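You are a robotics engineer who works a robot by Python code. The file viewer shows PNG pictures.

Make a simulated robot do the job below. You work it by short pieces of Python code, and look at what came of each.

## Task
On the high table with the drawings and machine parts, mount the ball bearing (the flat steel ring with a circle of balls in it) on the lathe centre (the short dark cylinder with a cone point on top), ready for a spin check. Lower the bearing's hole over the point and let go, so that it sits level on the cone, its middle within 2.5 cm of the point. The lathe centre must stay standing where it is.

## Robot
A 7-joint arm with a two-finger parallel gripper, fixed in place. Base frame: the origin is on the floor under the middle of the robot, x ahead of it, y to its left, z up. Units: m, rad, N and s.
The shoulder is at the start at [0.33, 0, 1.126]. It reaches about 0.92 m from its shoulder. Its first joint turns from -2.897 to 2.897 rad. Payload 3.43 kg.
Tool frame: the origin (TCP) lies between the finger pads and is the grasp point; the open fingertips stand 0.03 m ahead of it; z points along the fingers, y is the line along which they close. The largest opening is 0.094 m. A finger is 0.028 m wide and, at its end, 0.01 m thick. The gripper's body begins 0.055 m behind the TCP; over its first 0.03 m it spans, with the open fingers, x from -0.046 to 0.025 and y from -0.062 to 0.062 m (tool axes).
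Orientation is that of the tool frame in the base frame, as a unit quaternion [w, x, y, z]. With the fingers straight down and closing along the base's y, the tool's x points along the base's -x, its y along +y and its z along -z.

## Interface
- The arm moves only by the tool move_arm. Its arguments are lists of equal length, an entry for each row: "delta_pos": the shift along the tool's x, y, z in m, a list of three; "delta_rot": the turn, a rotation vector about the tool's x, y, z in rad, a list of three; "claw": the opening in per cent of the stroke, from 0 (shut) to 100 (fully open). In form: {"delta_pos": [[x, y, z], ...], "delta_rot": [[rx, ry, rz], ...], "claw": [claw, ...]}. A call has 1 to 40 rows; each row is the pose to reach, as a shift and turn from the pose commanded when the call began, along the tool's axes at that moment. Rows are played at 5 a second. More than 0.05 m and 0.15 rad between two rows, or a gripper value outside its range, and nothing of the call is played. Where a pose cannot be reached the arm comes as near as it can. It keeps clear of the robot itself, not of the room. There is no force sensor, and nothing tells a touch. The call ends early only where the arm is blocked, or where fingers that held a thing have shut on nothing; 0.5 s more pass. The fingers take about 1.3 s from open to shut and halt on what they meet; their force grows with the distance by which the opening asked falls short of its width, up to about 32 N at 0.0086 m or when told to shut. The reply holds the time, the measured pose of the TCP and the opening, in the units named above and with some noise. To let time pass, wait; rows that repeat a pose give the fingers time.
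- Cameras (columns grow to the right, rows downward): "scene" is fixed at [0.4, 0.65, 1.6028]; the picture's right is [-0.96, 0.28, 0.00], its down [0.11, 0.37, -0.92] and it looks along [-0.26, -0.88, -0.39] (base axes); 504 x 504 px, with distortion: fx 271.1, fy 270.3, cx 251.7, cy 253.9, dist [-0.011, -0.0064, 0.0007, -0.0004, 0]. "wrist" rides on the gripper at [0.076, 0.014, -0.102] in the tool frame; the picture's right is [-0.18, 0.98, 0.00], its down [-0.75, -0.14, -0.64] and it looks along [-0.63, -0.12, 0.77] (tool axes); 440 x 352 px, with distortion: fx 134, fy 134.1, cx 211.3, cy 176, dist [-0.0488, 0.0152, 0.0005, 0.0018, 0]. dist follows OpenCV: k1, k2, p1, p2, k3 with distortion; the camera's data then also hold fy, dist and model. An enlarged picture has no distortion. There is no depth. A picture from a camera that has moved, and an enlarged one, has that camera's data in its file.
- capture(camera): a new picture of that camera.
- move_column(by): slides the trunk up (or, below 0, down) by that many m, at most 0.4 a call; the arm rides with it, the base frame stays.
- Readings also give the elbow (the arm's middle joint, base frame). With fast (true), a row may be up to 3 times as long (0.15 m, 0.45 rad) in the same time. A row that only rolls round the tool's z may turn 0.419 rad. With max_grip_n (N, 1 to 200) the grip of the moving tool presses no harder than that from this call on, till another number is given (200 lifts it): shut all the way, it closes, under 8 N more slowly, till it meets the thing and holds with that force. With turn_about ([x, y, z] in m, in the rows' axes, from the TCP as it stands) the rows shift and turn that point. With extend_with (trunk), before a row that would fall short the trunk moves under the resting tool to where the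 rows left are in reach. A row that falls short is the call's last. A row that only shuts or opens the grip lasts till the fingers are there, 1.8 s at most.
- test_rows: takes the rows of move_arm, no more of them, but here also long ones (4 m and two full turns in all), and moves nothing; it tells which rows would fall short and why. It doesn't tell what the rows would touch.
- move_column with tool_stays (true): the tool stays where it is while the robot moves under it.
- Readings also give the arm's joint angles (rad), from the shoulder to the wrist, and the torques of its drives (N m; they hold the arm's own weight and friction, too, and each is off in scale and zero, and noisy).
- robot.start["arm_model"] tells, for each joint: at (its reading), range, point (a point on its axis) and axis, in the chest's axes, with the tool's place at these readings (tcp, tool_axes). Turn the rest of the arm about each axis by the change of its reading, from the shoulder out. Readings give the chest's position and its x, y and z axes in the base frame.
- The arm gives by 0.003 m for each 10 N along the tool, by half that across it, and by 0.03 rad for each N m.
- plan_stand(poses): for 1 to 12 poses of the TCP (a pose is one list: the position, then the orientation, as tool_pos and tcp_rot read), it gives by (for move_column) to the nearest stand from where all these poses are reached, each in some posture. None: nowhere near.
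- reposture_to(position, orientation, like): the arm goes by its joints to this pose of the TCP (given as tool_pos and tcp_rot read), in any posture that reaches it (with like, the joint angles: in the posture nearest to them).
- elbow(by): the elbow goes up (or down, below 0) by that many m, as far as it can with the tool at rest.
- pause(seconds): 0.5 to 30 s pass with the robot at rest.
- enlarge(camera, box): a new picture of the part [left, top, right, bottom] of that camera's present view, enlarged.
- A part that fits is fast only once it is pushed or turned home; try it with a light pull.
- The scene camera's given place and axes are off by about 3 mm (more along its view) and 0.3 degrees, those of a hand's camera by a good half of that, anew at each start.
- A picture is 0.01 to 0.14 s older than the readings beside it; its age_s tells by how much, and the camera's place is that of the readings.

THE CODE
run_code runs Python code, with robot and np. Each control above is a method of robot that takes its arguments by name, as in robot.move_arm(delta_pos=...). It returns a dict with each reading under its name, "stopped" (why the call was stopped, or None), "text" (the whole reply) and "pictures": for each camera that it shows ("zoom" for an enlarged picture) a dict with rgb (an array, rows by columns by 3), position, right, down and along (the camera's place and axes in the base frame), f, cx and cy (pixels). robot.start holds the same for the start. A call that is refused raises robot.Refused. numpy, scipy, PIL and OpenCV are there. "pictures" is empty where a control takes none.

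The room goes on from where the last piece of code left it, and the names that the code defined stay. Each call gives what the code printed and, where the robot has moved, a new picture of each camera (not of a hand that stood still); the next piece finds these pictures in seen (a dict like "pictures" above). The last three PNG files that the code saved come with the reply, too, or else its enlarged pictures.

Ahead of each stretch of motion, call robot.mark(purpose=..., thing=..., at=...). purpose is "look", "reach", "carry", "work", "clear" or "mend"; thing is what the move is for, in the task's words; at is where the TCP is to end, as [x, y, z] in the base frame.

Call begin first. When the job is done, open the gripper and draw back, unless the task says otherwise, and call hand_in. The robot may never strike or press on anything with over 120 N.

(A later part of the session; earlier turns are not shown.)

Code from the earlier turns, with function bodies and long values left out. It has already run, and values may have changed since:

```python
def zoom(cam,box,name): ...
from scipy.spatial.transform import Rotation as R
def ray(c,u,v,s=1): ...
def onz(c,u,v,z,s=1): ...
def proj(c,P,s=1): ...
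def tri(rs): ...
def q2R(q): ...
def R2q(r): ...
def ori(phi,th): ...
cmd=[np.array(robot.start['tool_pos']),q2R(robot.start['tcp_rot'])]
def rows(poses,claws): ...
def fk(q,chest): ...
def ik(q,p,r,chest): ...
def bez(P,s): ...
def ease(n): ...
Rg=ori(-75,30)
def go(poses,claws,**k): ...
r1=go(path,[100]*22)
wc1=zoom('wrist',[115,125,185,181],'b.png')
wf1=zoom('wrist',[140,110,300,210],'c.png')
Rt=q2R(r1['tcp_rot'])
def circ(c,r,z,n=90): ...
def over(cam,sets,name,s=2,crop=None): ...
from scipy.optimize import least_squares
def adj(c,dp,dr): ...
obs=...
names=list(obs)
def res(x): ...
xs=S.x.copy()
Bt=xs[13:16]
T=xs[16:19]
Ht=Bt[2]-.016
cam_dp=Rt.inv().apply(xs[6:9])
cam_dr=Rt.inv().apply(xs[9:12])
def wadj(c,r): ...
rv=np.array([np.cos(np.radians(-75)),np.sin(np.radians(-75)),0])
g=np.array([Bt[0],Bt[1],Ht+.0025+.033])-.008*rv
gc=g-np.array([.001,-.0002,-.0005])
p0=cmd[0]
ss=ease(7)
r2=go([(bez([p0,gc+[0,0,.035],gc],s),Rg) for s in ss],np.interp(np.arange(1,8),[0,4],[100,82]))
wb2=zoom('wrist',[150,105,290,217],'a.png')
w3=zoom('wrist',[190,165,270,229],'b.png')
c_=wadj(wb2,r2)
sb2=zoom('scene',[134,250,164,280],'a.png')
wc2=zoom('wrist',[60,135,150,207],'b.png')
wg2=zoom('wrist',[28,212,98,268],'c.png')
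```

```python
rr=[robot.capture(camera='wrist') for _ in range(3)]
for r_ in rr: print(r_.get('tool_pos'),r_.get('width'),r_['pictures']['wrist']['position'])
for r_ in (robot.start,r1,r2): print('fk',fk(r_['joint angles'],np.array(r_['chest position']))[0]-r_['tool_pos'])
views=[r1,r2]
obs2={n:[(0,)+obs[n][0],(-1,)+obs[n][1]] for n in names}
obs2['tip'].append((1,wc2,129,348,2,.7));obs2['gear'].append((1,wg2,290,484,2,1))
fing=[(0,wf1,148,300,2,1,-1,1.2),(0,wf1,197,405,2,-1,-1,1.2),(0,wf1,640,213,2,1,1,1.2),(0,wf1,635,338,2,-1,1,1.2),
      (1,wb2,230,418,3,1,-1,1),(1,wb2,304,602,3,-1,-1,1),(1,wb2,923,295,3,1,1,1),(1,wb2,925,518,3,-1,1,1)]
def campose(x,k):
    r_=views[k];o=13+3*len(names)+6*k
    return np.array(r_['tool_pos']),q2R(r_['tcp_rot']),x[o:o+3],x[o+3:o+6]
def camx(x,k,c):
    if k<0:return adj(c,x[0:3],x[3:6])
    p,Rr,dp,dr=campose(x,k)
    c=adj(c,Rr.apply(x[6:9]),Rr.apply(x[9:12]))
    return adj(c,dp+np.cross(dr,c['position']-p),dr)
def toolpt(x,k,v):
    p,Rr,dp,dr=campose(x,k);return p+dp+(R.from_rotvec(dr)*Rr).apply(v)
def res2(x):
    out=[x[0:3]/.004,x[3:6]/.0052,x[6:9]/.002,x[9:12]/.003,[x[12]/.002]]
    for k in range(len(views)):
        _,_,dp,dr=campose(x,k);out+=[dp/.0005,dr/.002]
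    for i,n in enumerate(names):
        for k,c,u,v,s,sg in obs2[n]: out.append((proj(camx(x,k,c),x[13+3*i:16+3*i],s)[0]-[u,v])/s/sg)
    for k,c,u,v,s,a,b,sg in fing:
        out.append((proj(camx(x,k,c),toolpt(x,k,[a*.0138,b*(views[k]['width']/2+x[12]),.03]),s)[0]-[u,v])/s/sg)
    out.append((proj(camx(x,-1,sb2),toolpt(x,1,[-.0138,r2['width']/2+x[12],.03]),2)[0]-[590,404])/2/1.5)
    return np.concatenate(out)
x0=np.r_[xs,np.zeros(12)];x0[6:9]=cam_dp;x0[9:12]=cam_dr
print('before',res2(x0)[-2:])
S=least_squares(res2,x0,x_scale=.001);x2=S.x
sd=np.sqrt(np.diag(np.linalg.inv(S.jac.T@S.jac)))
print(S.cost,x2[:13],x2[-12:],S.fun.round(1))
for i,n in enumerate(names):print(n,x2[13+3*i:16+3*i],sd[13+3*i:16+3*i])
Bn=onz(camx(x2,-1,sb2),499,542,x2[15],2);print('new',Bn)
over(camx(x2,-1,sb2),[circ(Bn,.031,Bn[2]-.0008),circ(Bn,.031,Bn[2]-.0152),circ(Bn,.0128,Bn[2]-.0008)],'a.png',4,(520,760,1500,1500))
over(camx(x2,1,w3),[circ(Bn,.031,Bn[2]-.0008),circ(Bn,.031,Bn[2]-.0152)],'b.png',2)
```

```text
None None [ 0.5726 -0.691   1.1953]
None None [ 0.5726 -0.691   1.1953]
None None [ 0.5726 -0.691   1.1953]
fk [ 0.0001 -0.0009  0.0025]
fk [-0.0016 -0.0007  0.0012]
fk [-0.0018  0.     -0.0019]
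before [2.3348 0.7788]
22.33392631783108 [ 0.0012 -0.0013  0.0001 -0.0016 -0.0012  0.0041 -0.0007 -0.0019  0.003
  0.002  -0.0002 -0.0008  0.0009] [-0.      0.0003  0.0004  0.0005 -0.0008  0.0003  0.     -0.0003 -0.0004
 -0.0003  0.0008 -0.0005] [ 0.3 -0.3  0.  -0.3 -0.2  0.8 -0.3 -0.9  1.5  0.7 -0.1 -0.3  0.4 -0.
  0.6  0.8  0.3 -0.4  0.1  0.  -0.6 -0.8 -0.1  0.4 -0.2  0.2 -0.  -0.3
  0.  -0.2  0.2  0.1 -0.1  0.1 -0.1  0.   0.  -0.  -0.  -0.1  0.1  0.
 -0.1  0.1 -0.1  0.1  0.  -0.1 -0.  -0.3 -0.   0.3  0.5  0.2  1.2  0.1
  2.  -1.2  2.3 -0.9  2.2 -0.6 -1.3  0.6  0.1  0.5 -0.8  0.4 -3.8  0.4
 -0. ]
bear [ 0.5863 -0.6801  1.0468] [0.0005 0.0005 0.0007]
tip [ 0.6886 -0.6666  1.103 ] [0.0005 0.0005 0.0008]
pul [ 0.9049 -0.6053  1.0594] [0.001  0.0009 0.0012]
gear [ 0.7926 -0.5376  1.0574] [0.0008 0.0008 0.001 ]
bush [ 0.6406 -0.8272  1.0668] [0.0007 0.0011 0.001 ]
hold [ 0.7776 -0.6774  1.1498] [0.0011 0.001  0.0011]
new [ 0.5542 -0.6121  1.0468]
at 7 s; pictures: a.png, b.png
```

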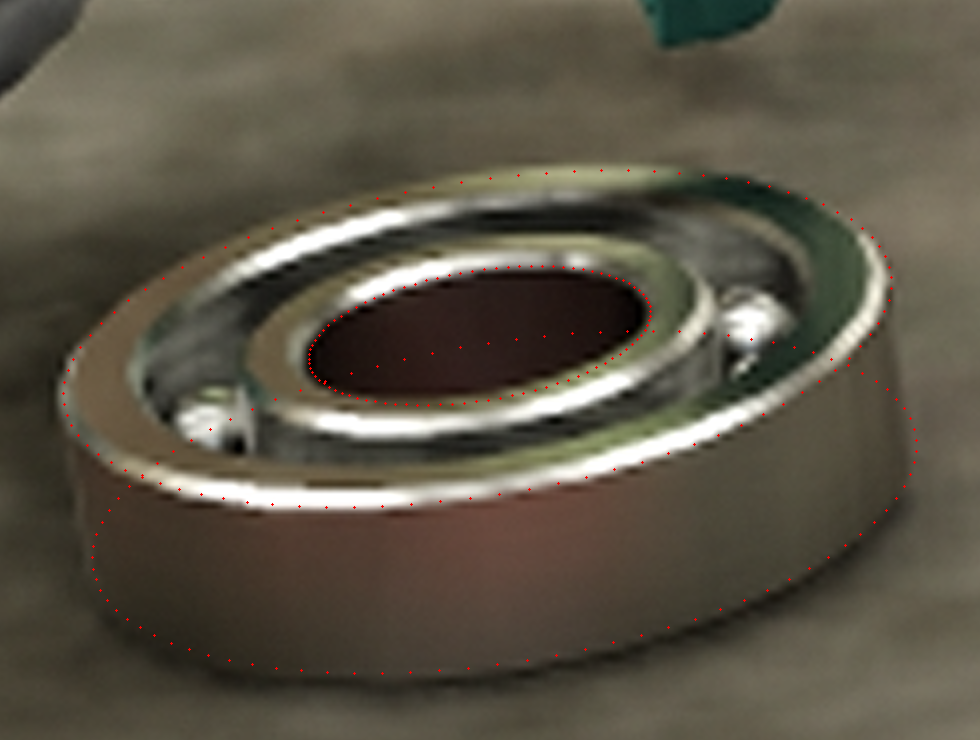

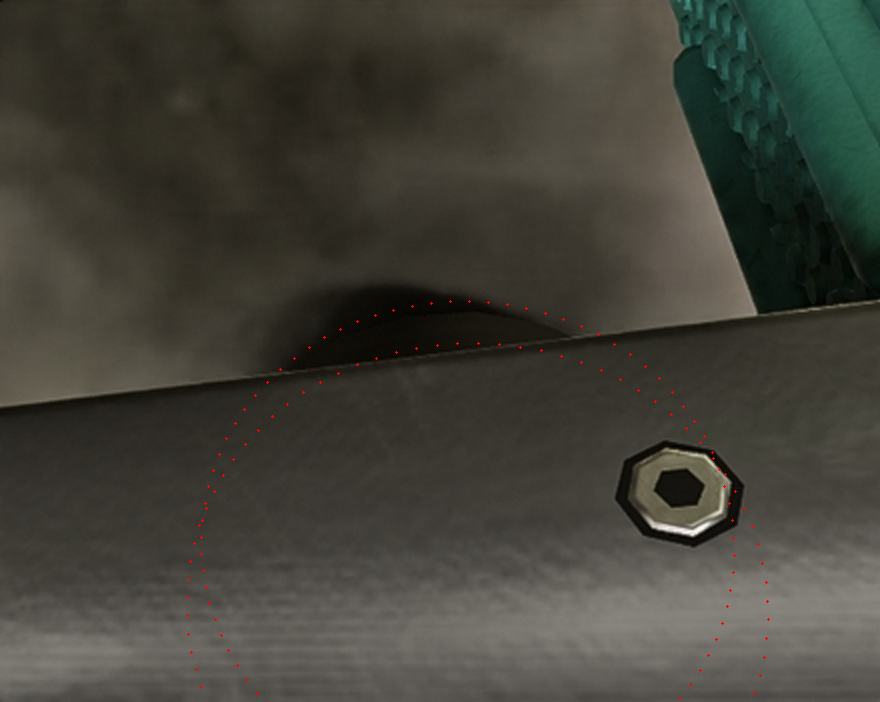

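```python
Bn=np.array([0.5540,-0.6110,1.0468])
g=np.array([Bn[0],Bn[1],1.0655])-.008*rv
gc=g-np.array([.0005,-.001,.001])
robot.mark(purpose='reach',thing='ball bearing',at=g.round(4).tolist())
p0=cmd[0]
r3=go([(bez([p0,gc+.035*rv+[0,0,.004],gc],s),Rg) for s in ease(7)],[82]*7)
def wadj(c,r): Rr=q2R(r['tcp_rot']);return adj(c,Rr.apply(x2[6:9]),Rr.apply(x2[9:12]))
wb3=zoom('wrist',[150,105,290,217],'a.png')
over(wadj(wb3,r3),[circ(Bn,.031,Bn[2]-.0008),circ(Bn,.0128,Bn[2]-.0008)],'a.png',3)
sb3=zoom('scene',[134,250,164,280],'b.png')
```

```text
t: 8.7
tool_pos: [0.5507, -0.6038, 1.0641]
tcp_rot: [0.159, 0.766, -0.589, 0.204]
width: 0.0775
joint angles: [0.438, 1.674, 1.421, 1.777, 1.854, 1.374, -0.935]
joint torques: [0.93, 30.05, -7.82, -1.72, 0.92, -0.38, 0.01]
elbow: [0.6466, -0.1921, 1.1714]
joints allow a turn about the tool's z of: [4.014, -2.443]
trunk travel left (down, up): [-0.321, 0.289]
chest position: [0.3298, -0.0003, 1.1259]
chest axes: [[1.0, 0.0, -0.0002], [0.0, 1.0, 0.0001], [0.0002, -0.0001, 1.0]]
err [-0.0007 -0.0015 -0.0004] [-0.0003  0.0033 -0.0029]
{'f': 411.0, 'cx': 193.0, 'cy': 223.0} (351, 440, 3)
{'f': 4080.8, 'cx': 1799.6, 'cy': 84.7} (504, 504, 3)
at 9 s; pictures: scene, wrist, a.png, b.png
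```

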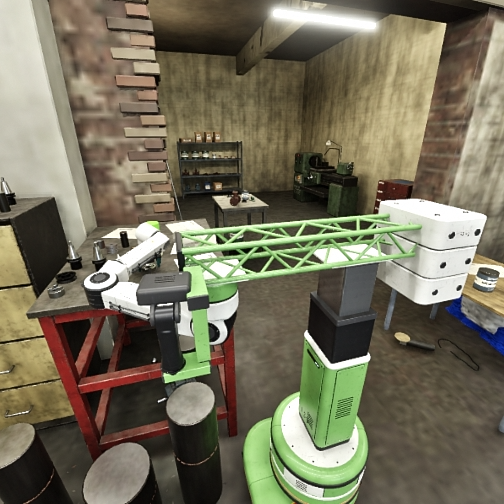

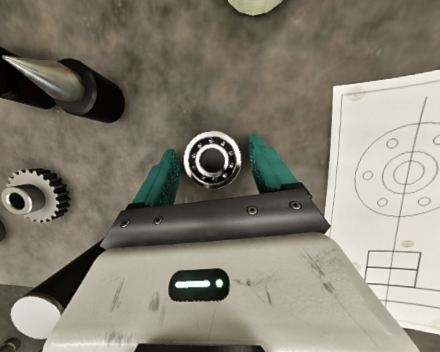

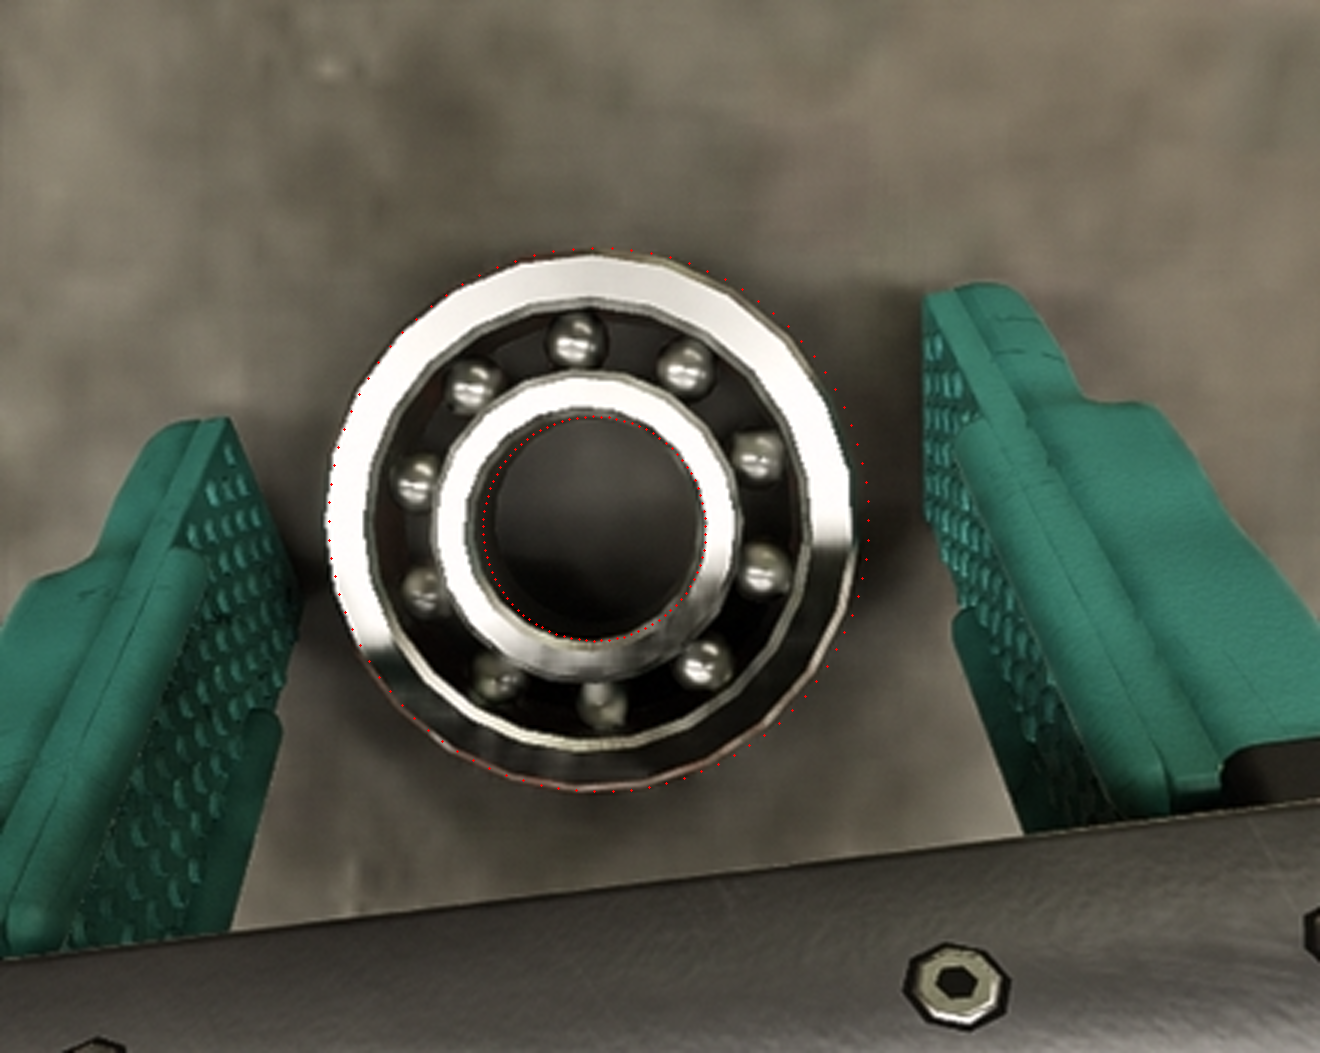

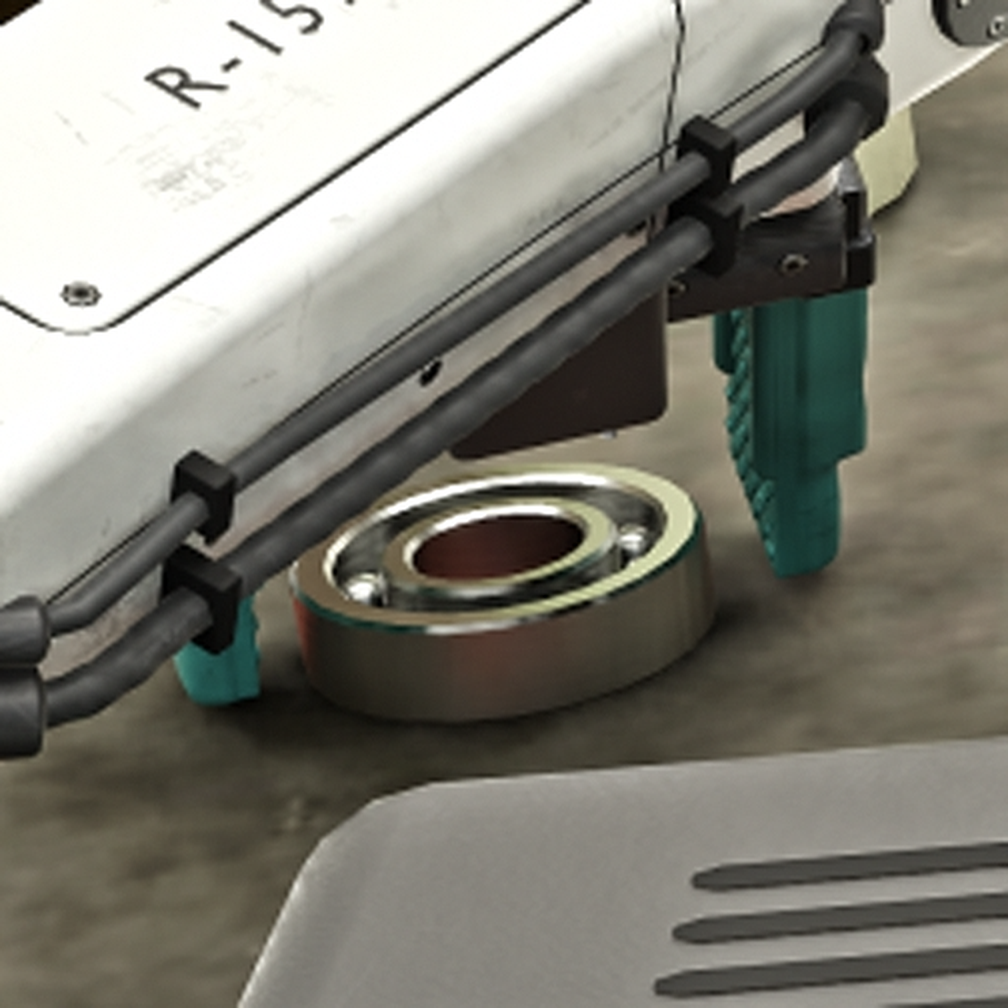

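```python
wc3=zoom('wrist',[0,35,70,91],'c.png')
r4=go([(cmd[0],Rg)],[0])
wb4=zoom('wrist',[170,120,260,192],'a.png')
sb4=zoom('scene',[134,250,164,280],'b.png')
```

```text
{'f': 787.9, 'cx': 1285.4, 'cy': 859.2} (351, 440, 3)
t: 10.5
tool_pos: [0.5525, -0.6031, 1.0646]
tcp_rot: [0.159, 0.766, -0.589, 0.204]
width: 0.0609
joint angles: [0.44, 1.676, 1.421, 1.775, 1.852, 1.374, -0.934]
joint torques: [0.79, 27.65, -6.61, -1.73, 0.68, -0.3, 0.04]
elbow: [0.6466, -0.1921, 1.1714]
joints allow a turn about the tool's z of: [4.014, -2.443]
trunk travel left (down, up): [-0.321, 0.289]
chest position: [0.3297, -0.0003, 1.126]
chest axes: [[1.0, 0.0, -0.0001], [0.0, 1.0, 0.0], [0.0001, 0.0, 1.0]]
err [ 0.0011 -0.0008  0.0001] [-0.0003  0.0033 -0.0029]
{'f': 644.6, 'cx': 202.4, 'cy': 273.1} (351, 440, 3)
{'f': 4080.8, 'cx': 1799.6, 'cy': 84.7} (504, 504, 3)
at 11 s; pictures: scene, wrist, c.png, a.png, b.png
```

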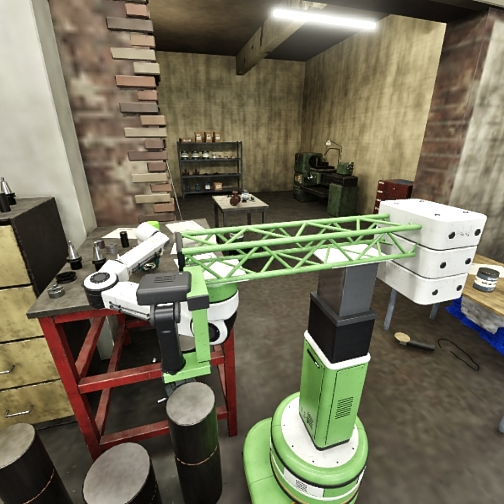

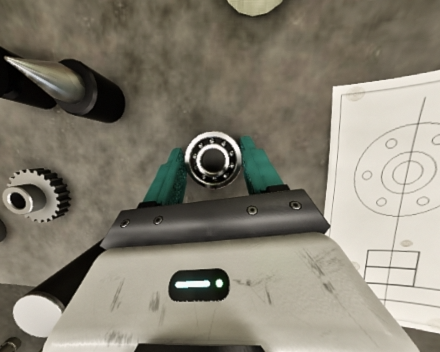

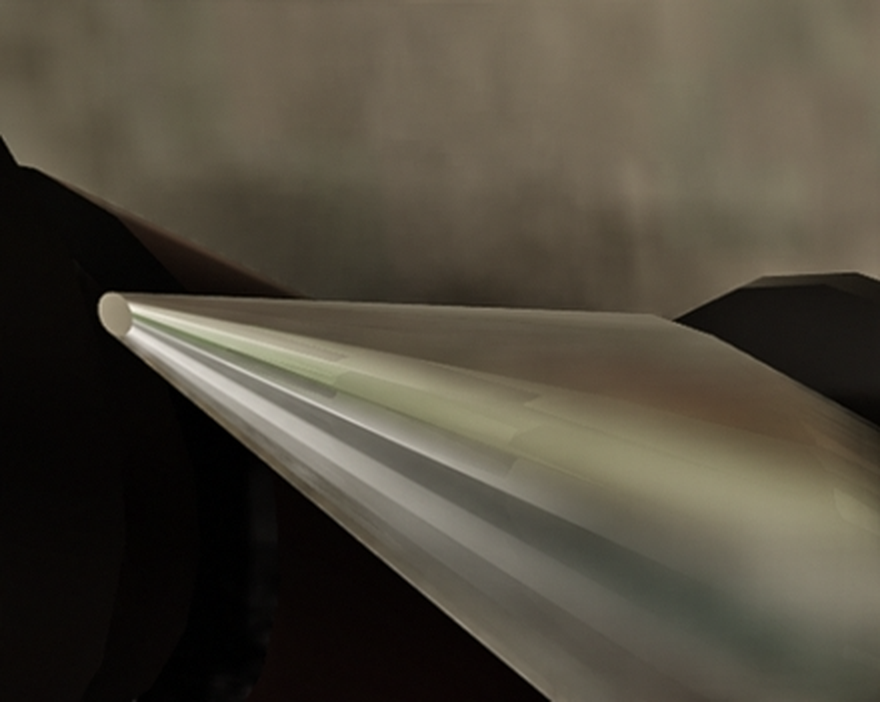

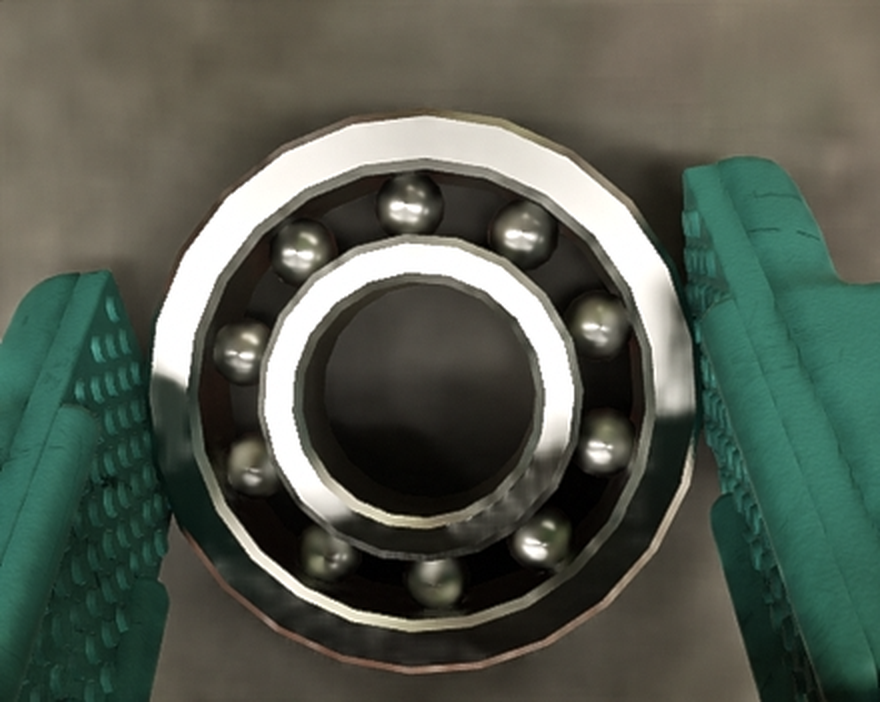

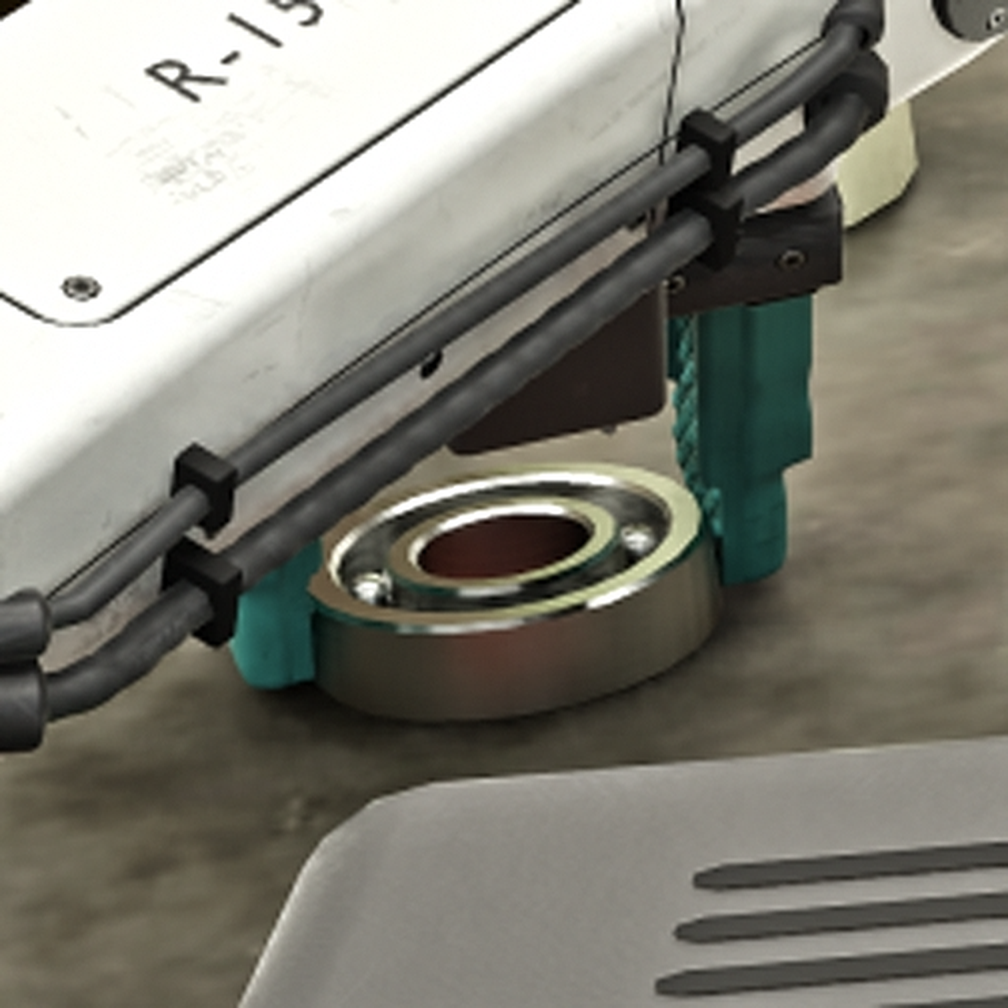

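```python
print('tip pred',proj(wadj(wc3,r3),x2[16:19],2))
T,e=tri([ray(wadj(wc1,r1),189,302,2),ray(wadj(wc2,r2),129,348,2),ray(wadj(wc3,r3),115,315,2)]);print(T,e)
Bh=onz(wadj(wb4,r4),418,400,1.0465,2);print(Bh, Bh-r4['tool_pos'])
offB=Bh-np.array(r4['tool_pos'])
seat=np.array([T[0],T[1],T[2]-.021+.0165])-offB
hov=seat+[0,0,.033]
p0=cmd[0]
pth=[bez([p0,p0+[0,0,.085],p0+[0.02,-0.008,.11],hov+[0,0,.025],hov],s) for s in ease(14)]
for p in pth: print(np.linalg.norm((p+offB-T)[:2]).round(3),(p[2]+offB[2]-.0165-T[2]).round(3))
tr=robot.test_rows(**rows([(p,Rg) for p in pth],[0]*14))['text'];print(tr,seat)
if 'every row' in tr:
    robot.mark(purpose='carry',thing='ball bearing',at=seat.round(4).tolist())
    r5=go([(p,Rg) for p in pth],[0]*14)
    wb5=zoom('wrist',[170,120,260,192],'a.png')
    sb5=zoom('scene',[100,232,145,277],'b.png')
```

```text
tip pred [[115.3837 314.2054]]
[ 0.688  -0.6665  1.1035] [np.float64(0.00048732830378601), np.float64(0.00040701282639192706), np.float64(0.0002651763719196593)]
[ 0.5535 -0.6118  1.0465] [ 0.001  -0.0087 -0.0181]
0.146 -0.069
0.146 -0.058
0.145 -0.041
0.14 -0.021
0.131 -0.003
0.115 0.012
0.093 0.022
0.067 0.027
0.041 0.028
0.021 0.025
0.008 0.021
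0.002 0.017
0.0 0.013
0.0 0.012
every row is in reach [ 0.687  -0.6578  1.1171]
t: 13.8
tool_pos: [0.6885, -0.6596, 1.1504]
tcp_rot: [0.157, 0.767, -0.587, 0.206]
width: 0.0609
joint angles: [0.623, 1.792, 1.356, 1.038, 1.679, 1.379, -0.382]
joint torques: [0.75, 39.66, -6.29, -0.66, 0.93, -0.69, -0.04]
elbow: [0.6014, -0.2396, 1.2176]
joints allow a turn about the tool's z of: [3.316, -2.618]
trunk travel left (down, up): [-0.321, 0.289]
chest position: [0.3298, -0.0004, 1.126]
chest axes: [[1.0, 0.0, -0.0002], [0.0, 1.0, 0.0002], [0.0002, -0.0002, 1.0]]
err [ 0.0015 -0.0018  0.0003] [-0.0001 -0.0011  0.0028]
{'f': 644.6, 'cx': 202.4, 'cy': 273.1} (351, 440, 3)
{'f': 3007.3, 'cx': 1688.7, 'cy': 245.8} (504, 504, 3)
at 14 s; pictures: scene, wrist, a.png, b.png
```

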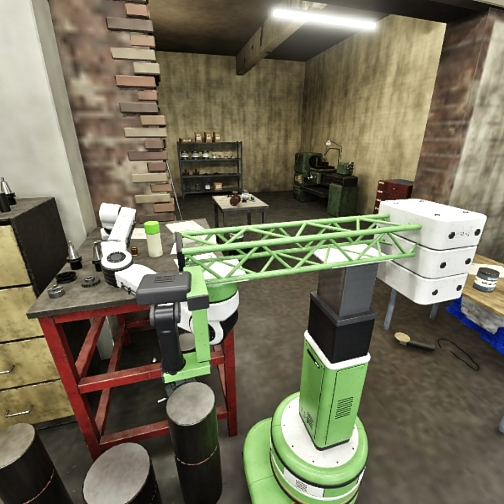

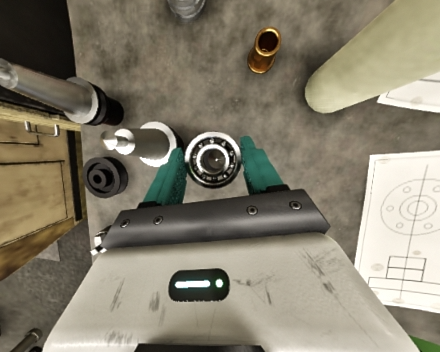

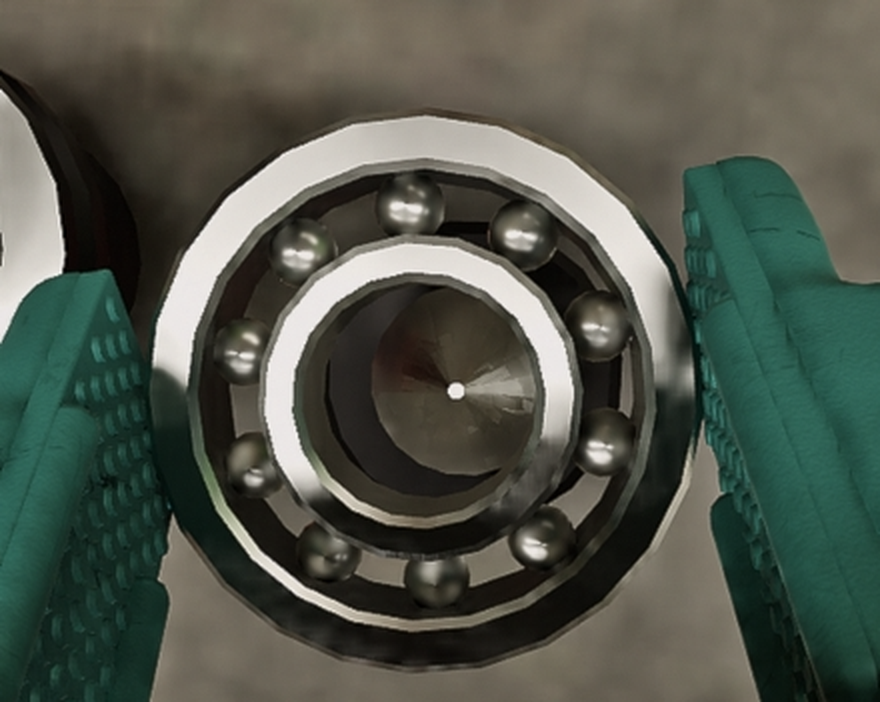

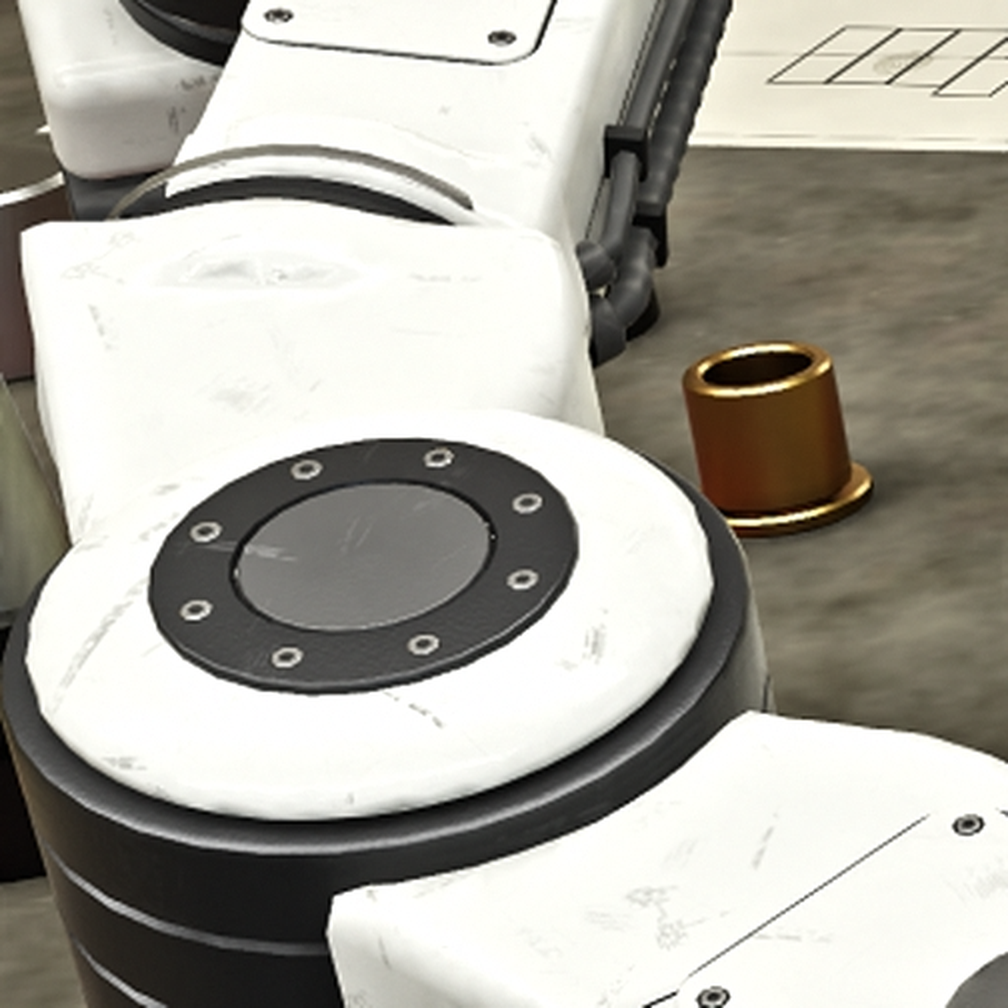

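```python
c_=wadj(wb5,r5)
Tn=onz(c_,456,391,T[2],2);Bh=onz(c_,418,400,r5['tool_pos'][2]+offB[2],2)
d=Tn-Bh;print(Tn,Bh,d)
p0=cmd[0];p1=p0+[d[0],d[1],-.0305]
r6=go([(bez([p0,p1+[0,0,.02],p1+[0,0,.01],p1],s),Rg) for s in ease(7)],[0]*7)
wb6=zoom('wrist',[170,120,260,192],'a.png')
wb6z=zoom('wrist',[190,140,236,177],'b.png')
```

```text
[ 0.6888 -0.6668  1.1035] [ 0.6914 -0.6673  1.1323] [-0.0026  0.0005 -0.0288]
t: 15.6
tool_pos: [0.6845, -0.6591, 1.12]
tcp_rot: [0.158, 0.766, -0.588, 0.208]
width: 0.0609
joint angles: [0.592, 1.738, 1.36, 1.127, 1.73, 1.354, -0.433]
joint torques: [1.8, 37.43, -6.6, -0.72, 0.53, -0.59, 0.0]
elbow: [0.6113, -0.234, 1.195]
joints allow a turn about the tool's z of: [3.316, -2.618]
trunk travel left (down, up): [-0.321, 0.289]
chest position: [0.3305, -0.0004, 1.1257]
chest axes: [[1.0, 0.0001, -0.0003], [-0.0001, 1.0, 0.0001], [0.0003, -0.0001, 1.0]]
err [ 0.0001 -0.0018  0.0004] [-0.0039 -0.0037  0.0003]
{'f': 644.6, 'cx': 202.4, 'cy': 273.1} (351, 440, 3)
{'f': 1264.5, 'cx': 204.4, 'cy': 341.1} (351, 440, 3)
at 16 s; pictures: scene, wrist, a.png, b.png
```

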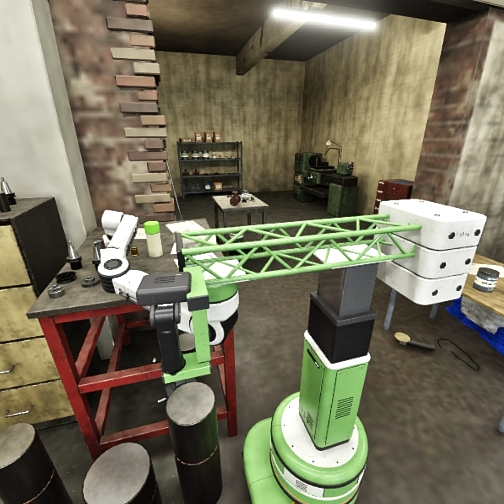

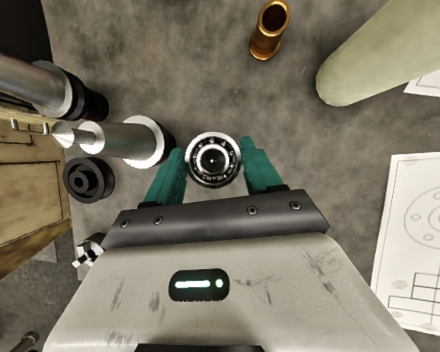

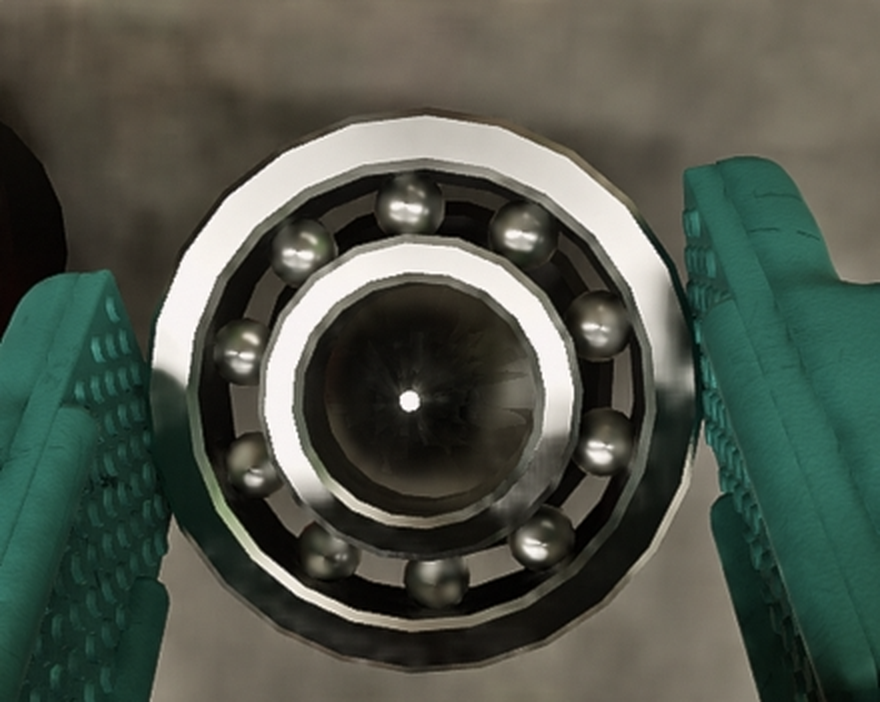

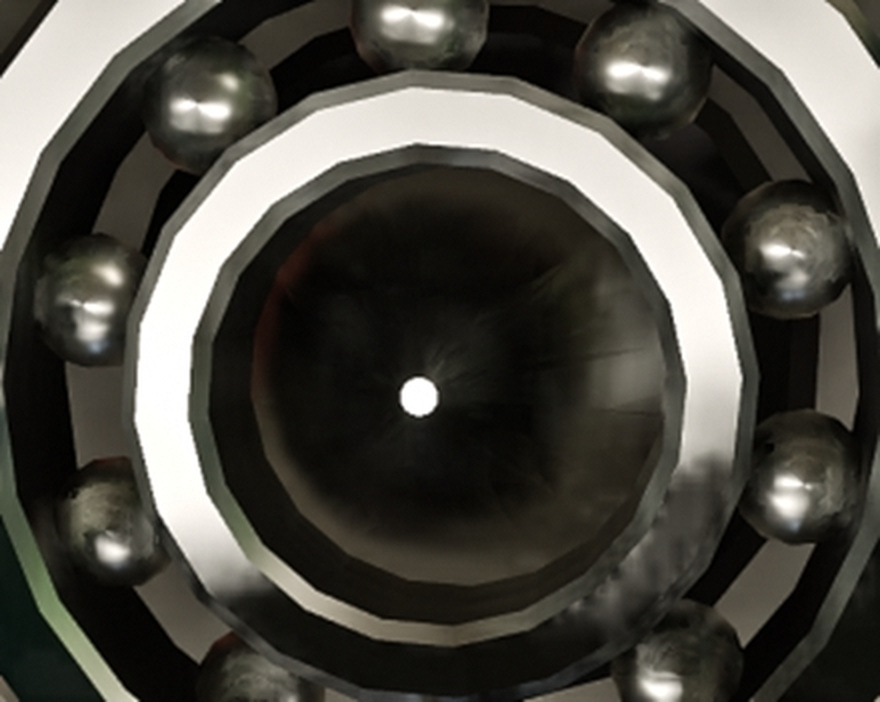

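```python
c_=wadj(wb6,r6)
Tn=onz(c_,409,401,T[2],2);Bh=onz(c_,418,400,r6['tool_pos'][2]+offB[2],2)
d=Tn-Bh;print(Tn,Bh,d)
p0=cmd[0];p1=p0+[d[0],d[1],-.0032]
r7=go([(p0+(p1-p0)*s,Rg) for s in (.6,1)],[0]*2)
wb7=zoom('wrist',[170,120,260,192],'a.png')
wb7z=zoom('wrist',[190,140,236,177],'b.png')
```

```text
[ 0.6887 -0.6661  1.1035] [ 0.6879 -0.6662  1.1019] [0.0008 0.0001 0.0016]
t: 16.3
tool_pos: [0.6853, -0.6587, 1.1185]
tcp_rot: [0.157, 0.766, -0.587, 0.209]
width: 0.0609
joint angles: [0.588, 1.737, 1.36, 1.133, 1.733, 1.351, -0.435]
joint torques: [1.6, 32.54, -5.24, -0.16, 0.14, -0.32, -0.01]
elbow: [0.6127, -0.2317, 1.1935]
joints allow a turn about the tool's z of: [3.316, -2.618]
trunk travel left (down, up): [-0.321, 0.289]
chest position: [0.3304, -0.0004, 1.1258]
chest axes: [[1.0, 0.0, -0.0002], [0.0, 1.0, 0.0], [0.0002, 0.0, 1.0]]
err [ 0.0001 -0.0015  0.0021] [-0.004  -0.0061  0.0026]
{'f': 644.6, 'cx': 202.4, 'cy': 273.1} (351, 440, 3)
{'f': 1264.5, 'cx': 204.4, 'cy': 341.1} (351, 440, 3)
at 16 s; pictures: scene, wrist, a.png, b.png
```

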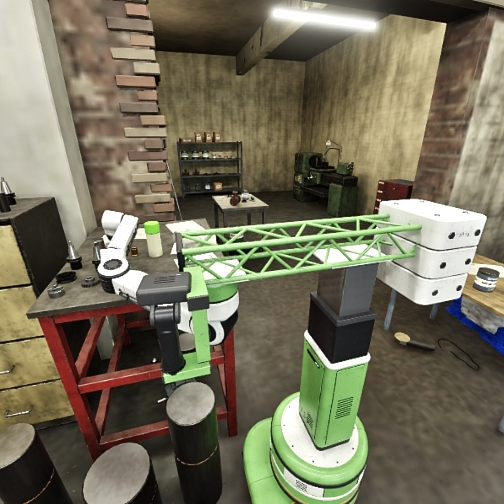

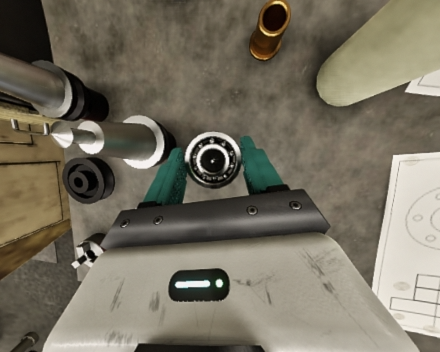

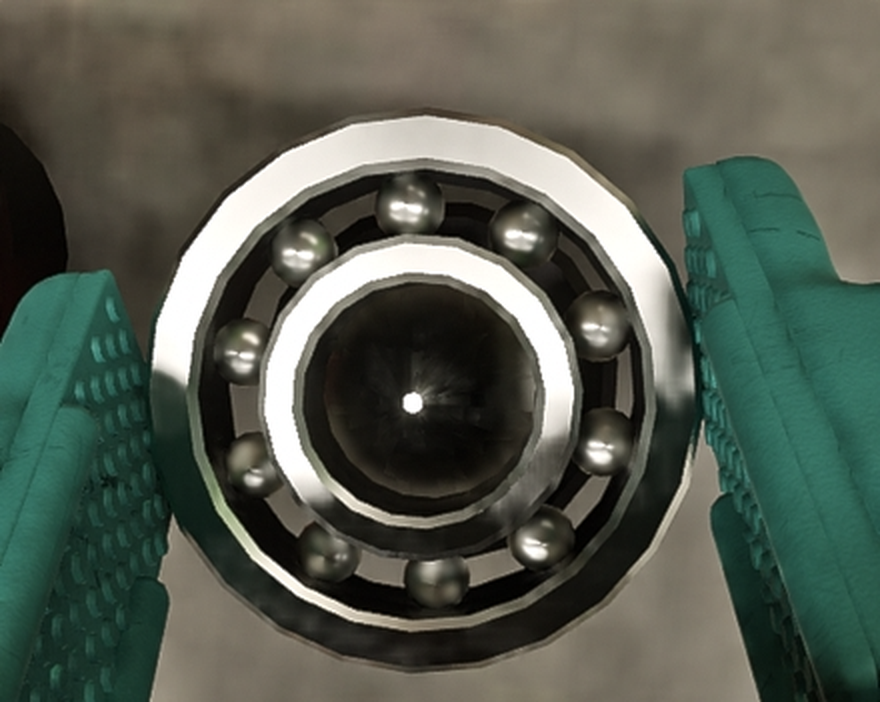

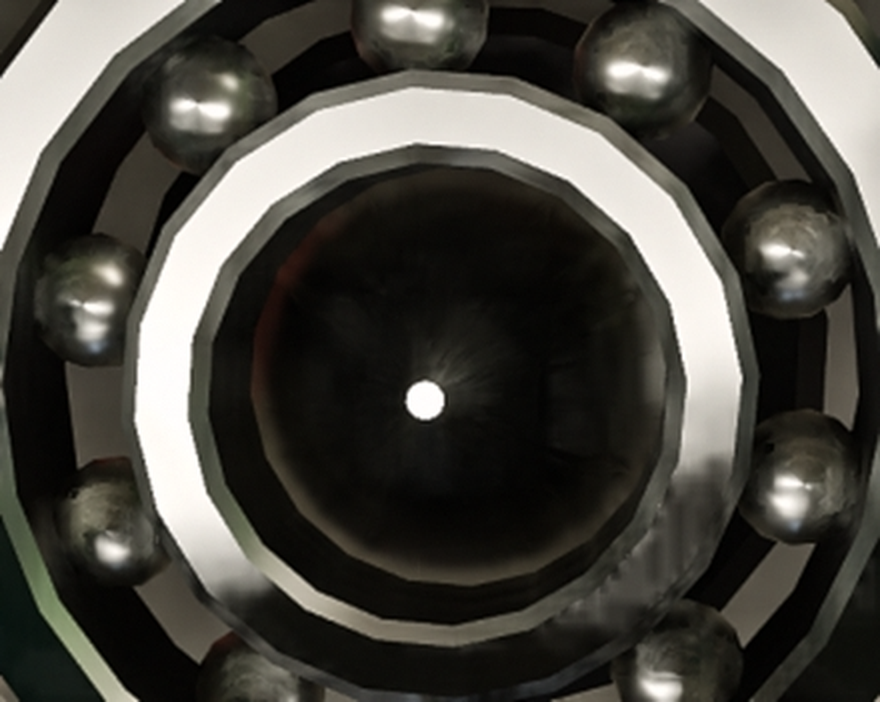

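```python
away=np.array([0.575,-0.585,1.215])
robot.mark(purpose='clear',thing='ball bearing',at=away.tolist())
r8=go([(cmd[0],Rg)],[82])
wb8=zoom('wrist',[170,120,260,192],'a.png')
wb8z=zoom('wrist',[190,140,236,177],'b.png')
```

```text
t: 17.4
tool_pos: [0.6851, -0.6609, 1.1152]
tcp_rot: [0.159, 0.767, -0.587, 0.205]
width: 0.0769
joint angles: [0.59, 1.733, 1.36, 1.131, 1.73, 1.351, -0.435]
joint torques: [0.81, 36.82, -6.32, -0.76, 0.83, -0.59, -0.01]
elbow: [0.6132, -0.2347, 1.1951]
joints allow a turn about the tool's z of: [3.316, -2.618]
trunk travel left (down, up): [-0.321, 0.289]
chest position: [0.3304, -0.0004, 1.1257]
chest axes: [[1.0, -0.0001, -0.0002], [0.0001, 1.0, 0.0001], [0.0002, -0.0001, 1.0]]
err [-0.0001 -0.0037 -0.0012] [-0.002   0.0028  0.0017]
{'f': 644.6, 'cx': 202.4, 'cy': 273.1} (351, 440, 3)
{'f': 1264.5, 'cx': 204.4, 'cy': 341.1} (351, 440, 3)
at 17 s; pictures: scene, wrist, a.png, b.png
```

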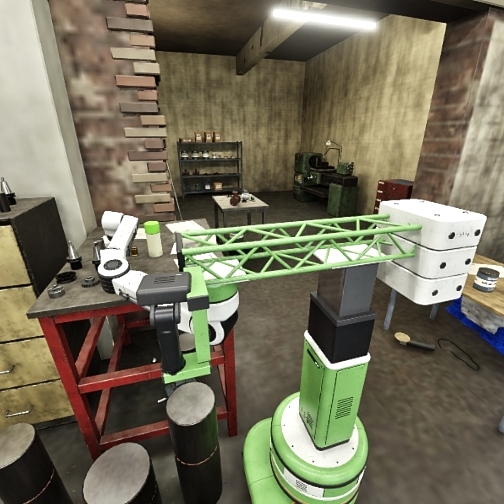

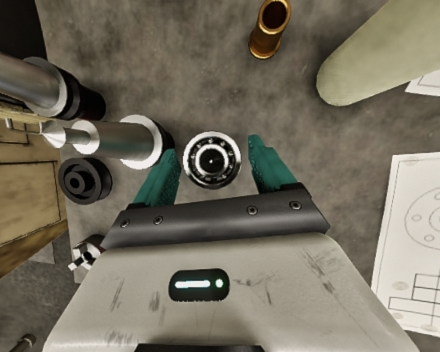

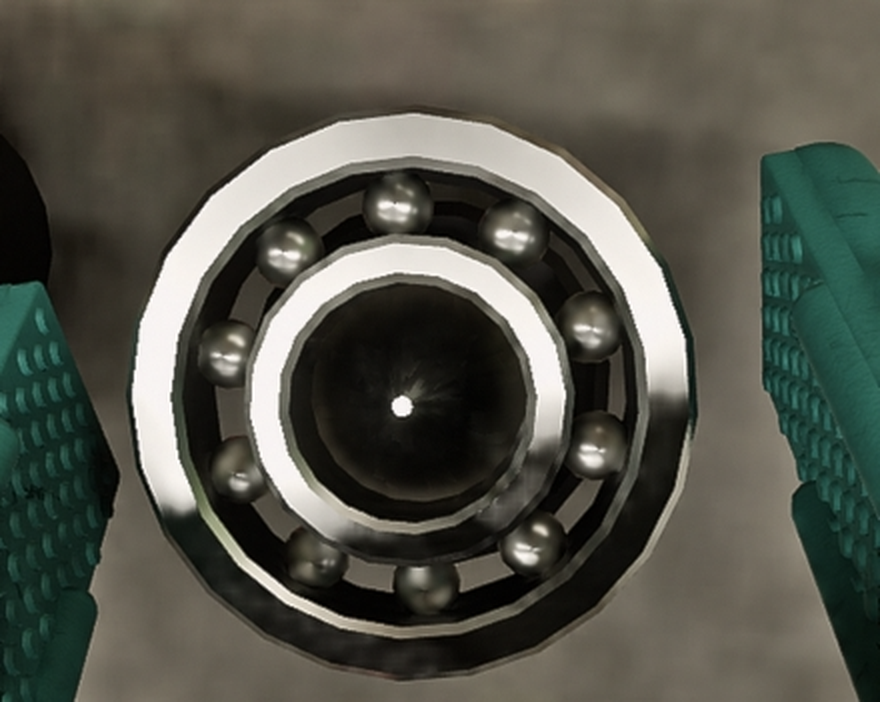

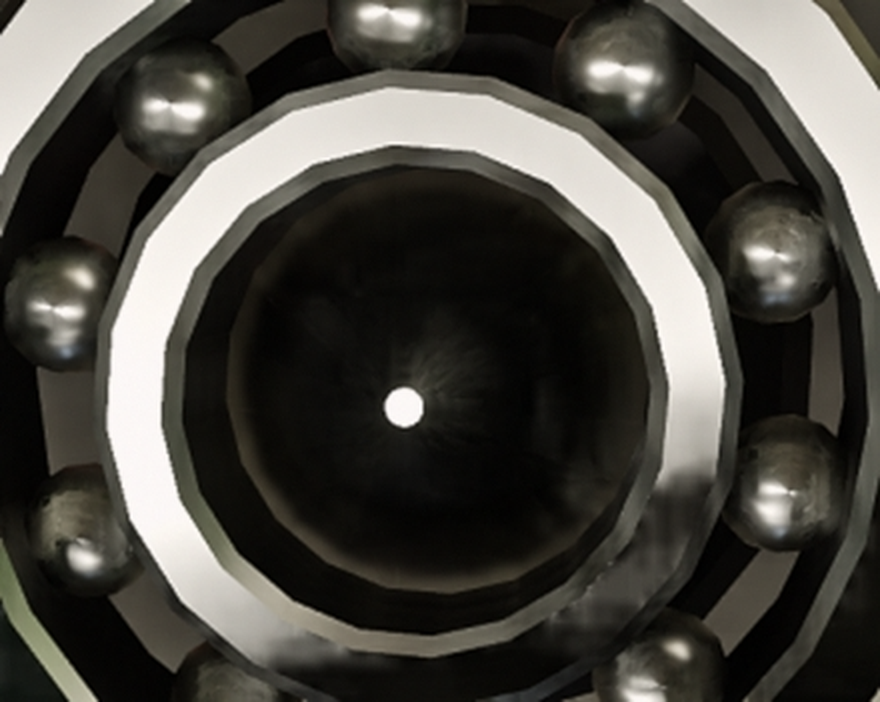

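```python
p0=cmd[0];ss=ease(10)
pth=[bez([p0,p0+[0,0,.06]-.02*rv,p0+[0,0,.1]-.045*rv+[-.02,0,0],away],s) for s in ss]
for p in pth: print(Rg.inv().apply(p-p0)[1].round(4),(p-p0).round(3))
r9=go([(p,Rg) for p in pth],[82]*5+[88,94,100,100,100])
c_=wadj(robot.capture(camera='wrist')['pictures']['wrist'],r9)
u,v=proj(c_,T)[0];print(u,v)
wb9=zoom('wrist',[int(u-35),int(v-24),int(u+40),int(v+36)],'a.png')
sb9=zoom('scene',[20,190,190,360],'b.png')
print(proj(wadj(wb9,r9),T,2))
```

```text
0.0 [-0.     0.001  0.004]
0.0006 [-0.002  0.006  0.017]
0.0027 [-0.006  0.013  0.034]
0.0081 [-0.014  0.022  0.054]
0.0182 [-0.028  0.033  0.072]
0.0332 [-0.046  0.044  0.086]
0.0514 [-0.068  0.055  0.094]
0.0695 [-0.089  0.064  0.098]
0.0828 [-0.105  0.07   0.099]
0.0878 [-0.11   0.072  0.099]
t: 19.7
tool_pos: [0.5761, -0.5877, 1.2145]
tcp_rot: [0.158, 0.768, -0.586, 0.205]
width: 0.0941
joint angles: [0.452, 1.881, 1.222, 1.574, 1.618, 1.531, -0.777]
joint torques: [1.14, 29.57, -7.02, -2.51, 0.88, -0.43, 0.03]
elbow: [0.6297, -0.1837, 1.2543]
joints allow a turn about the tool's z of: [3.665, -2.269]
trunk travel left (down, up): [-0.321, 0.289]
chest position: [0.3305, -0.0002, 1.1269]
chest axes: [[1.0, 0.0, -0.0002], [0.0, 1.0, 0.0001], [0.0002, -0.0001, 1.0]]
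err [ 0.0011 -0.0027 -0.0005] [-0.0006  0.0024  0.0048]
158.78426054112916 108.83677996645181
{'f': 741.9, 'cx': 511.2, 'cy': 528.5} (351, 440, 3)
{'f': 789.0, 'cx': 683.5, 'cy': 189.9} (504, 504, 3)
[[428.4701 298.9906]]
at 20 s; pictures: scene, wrist, a.png, b.png
```

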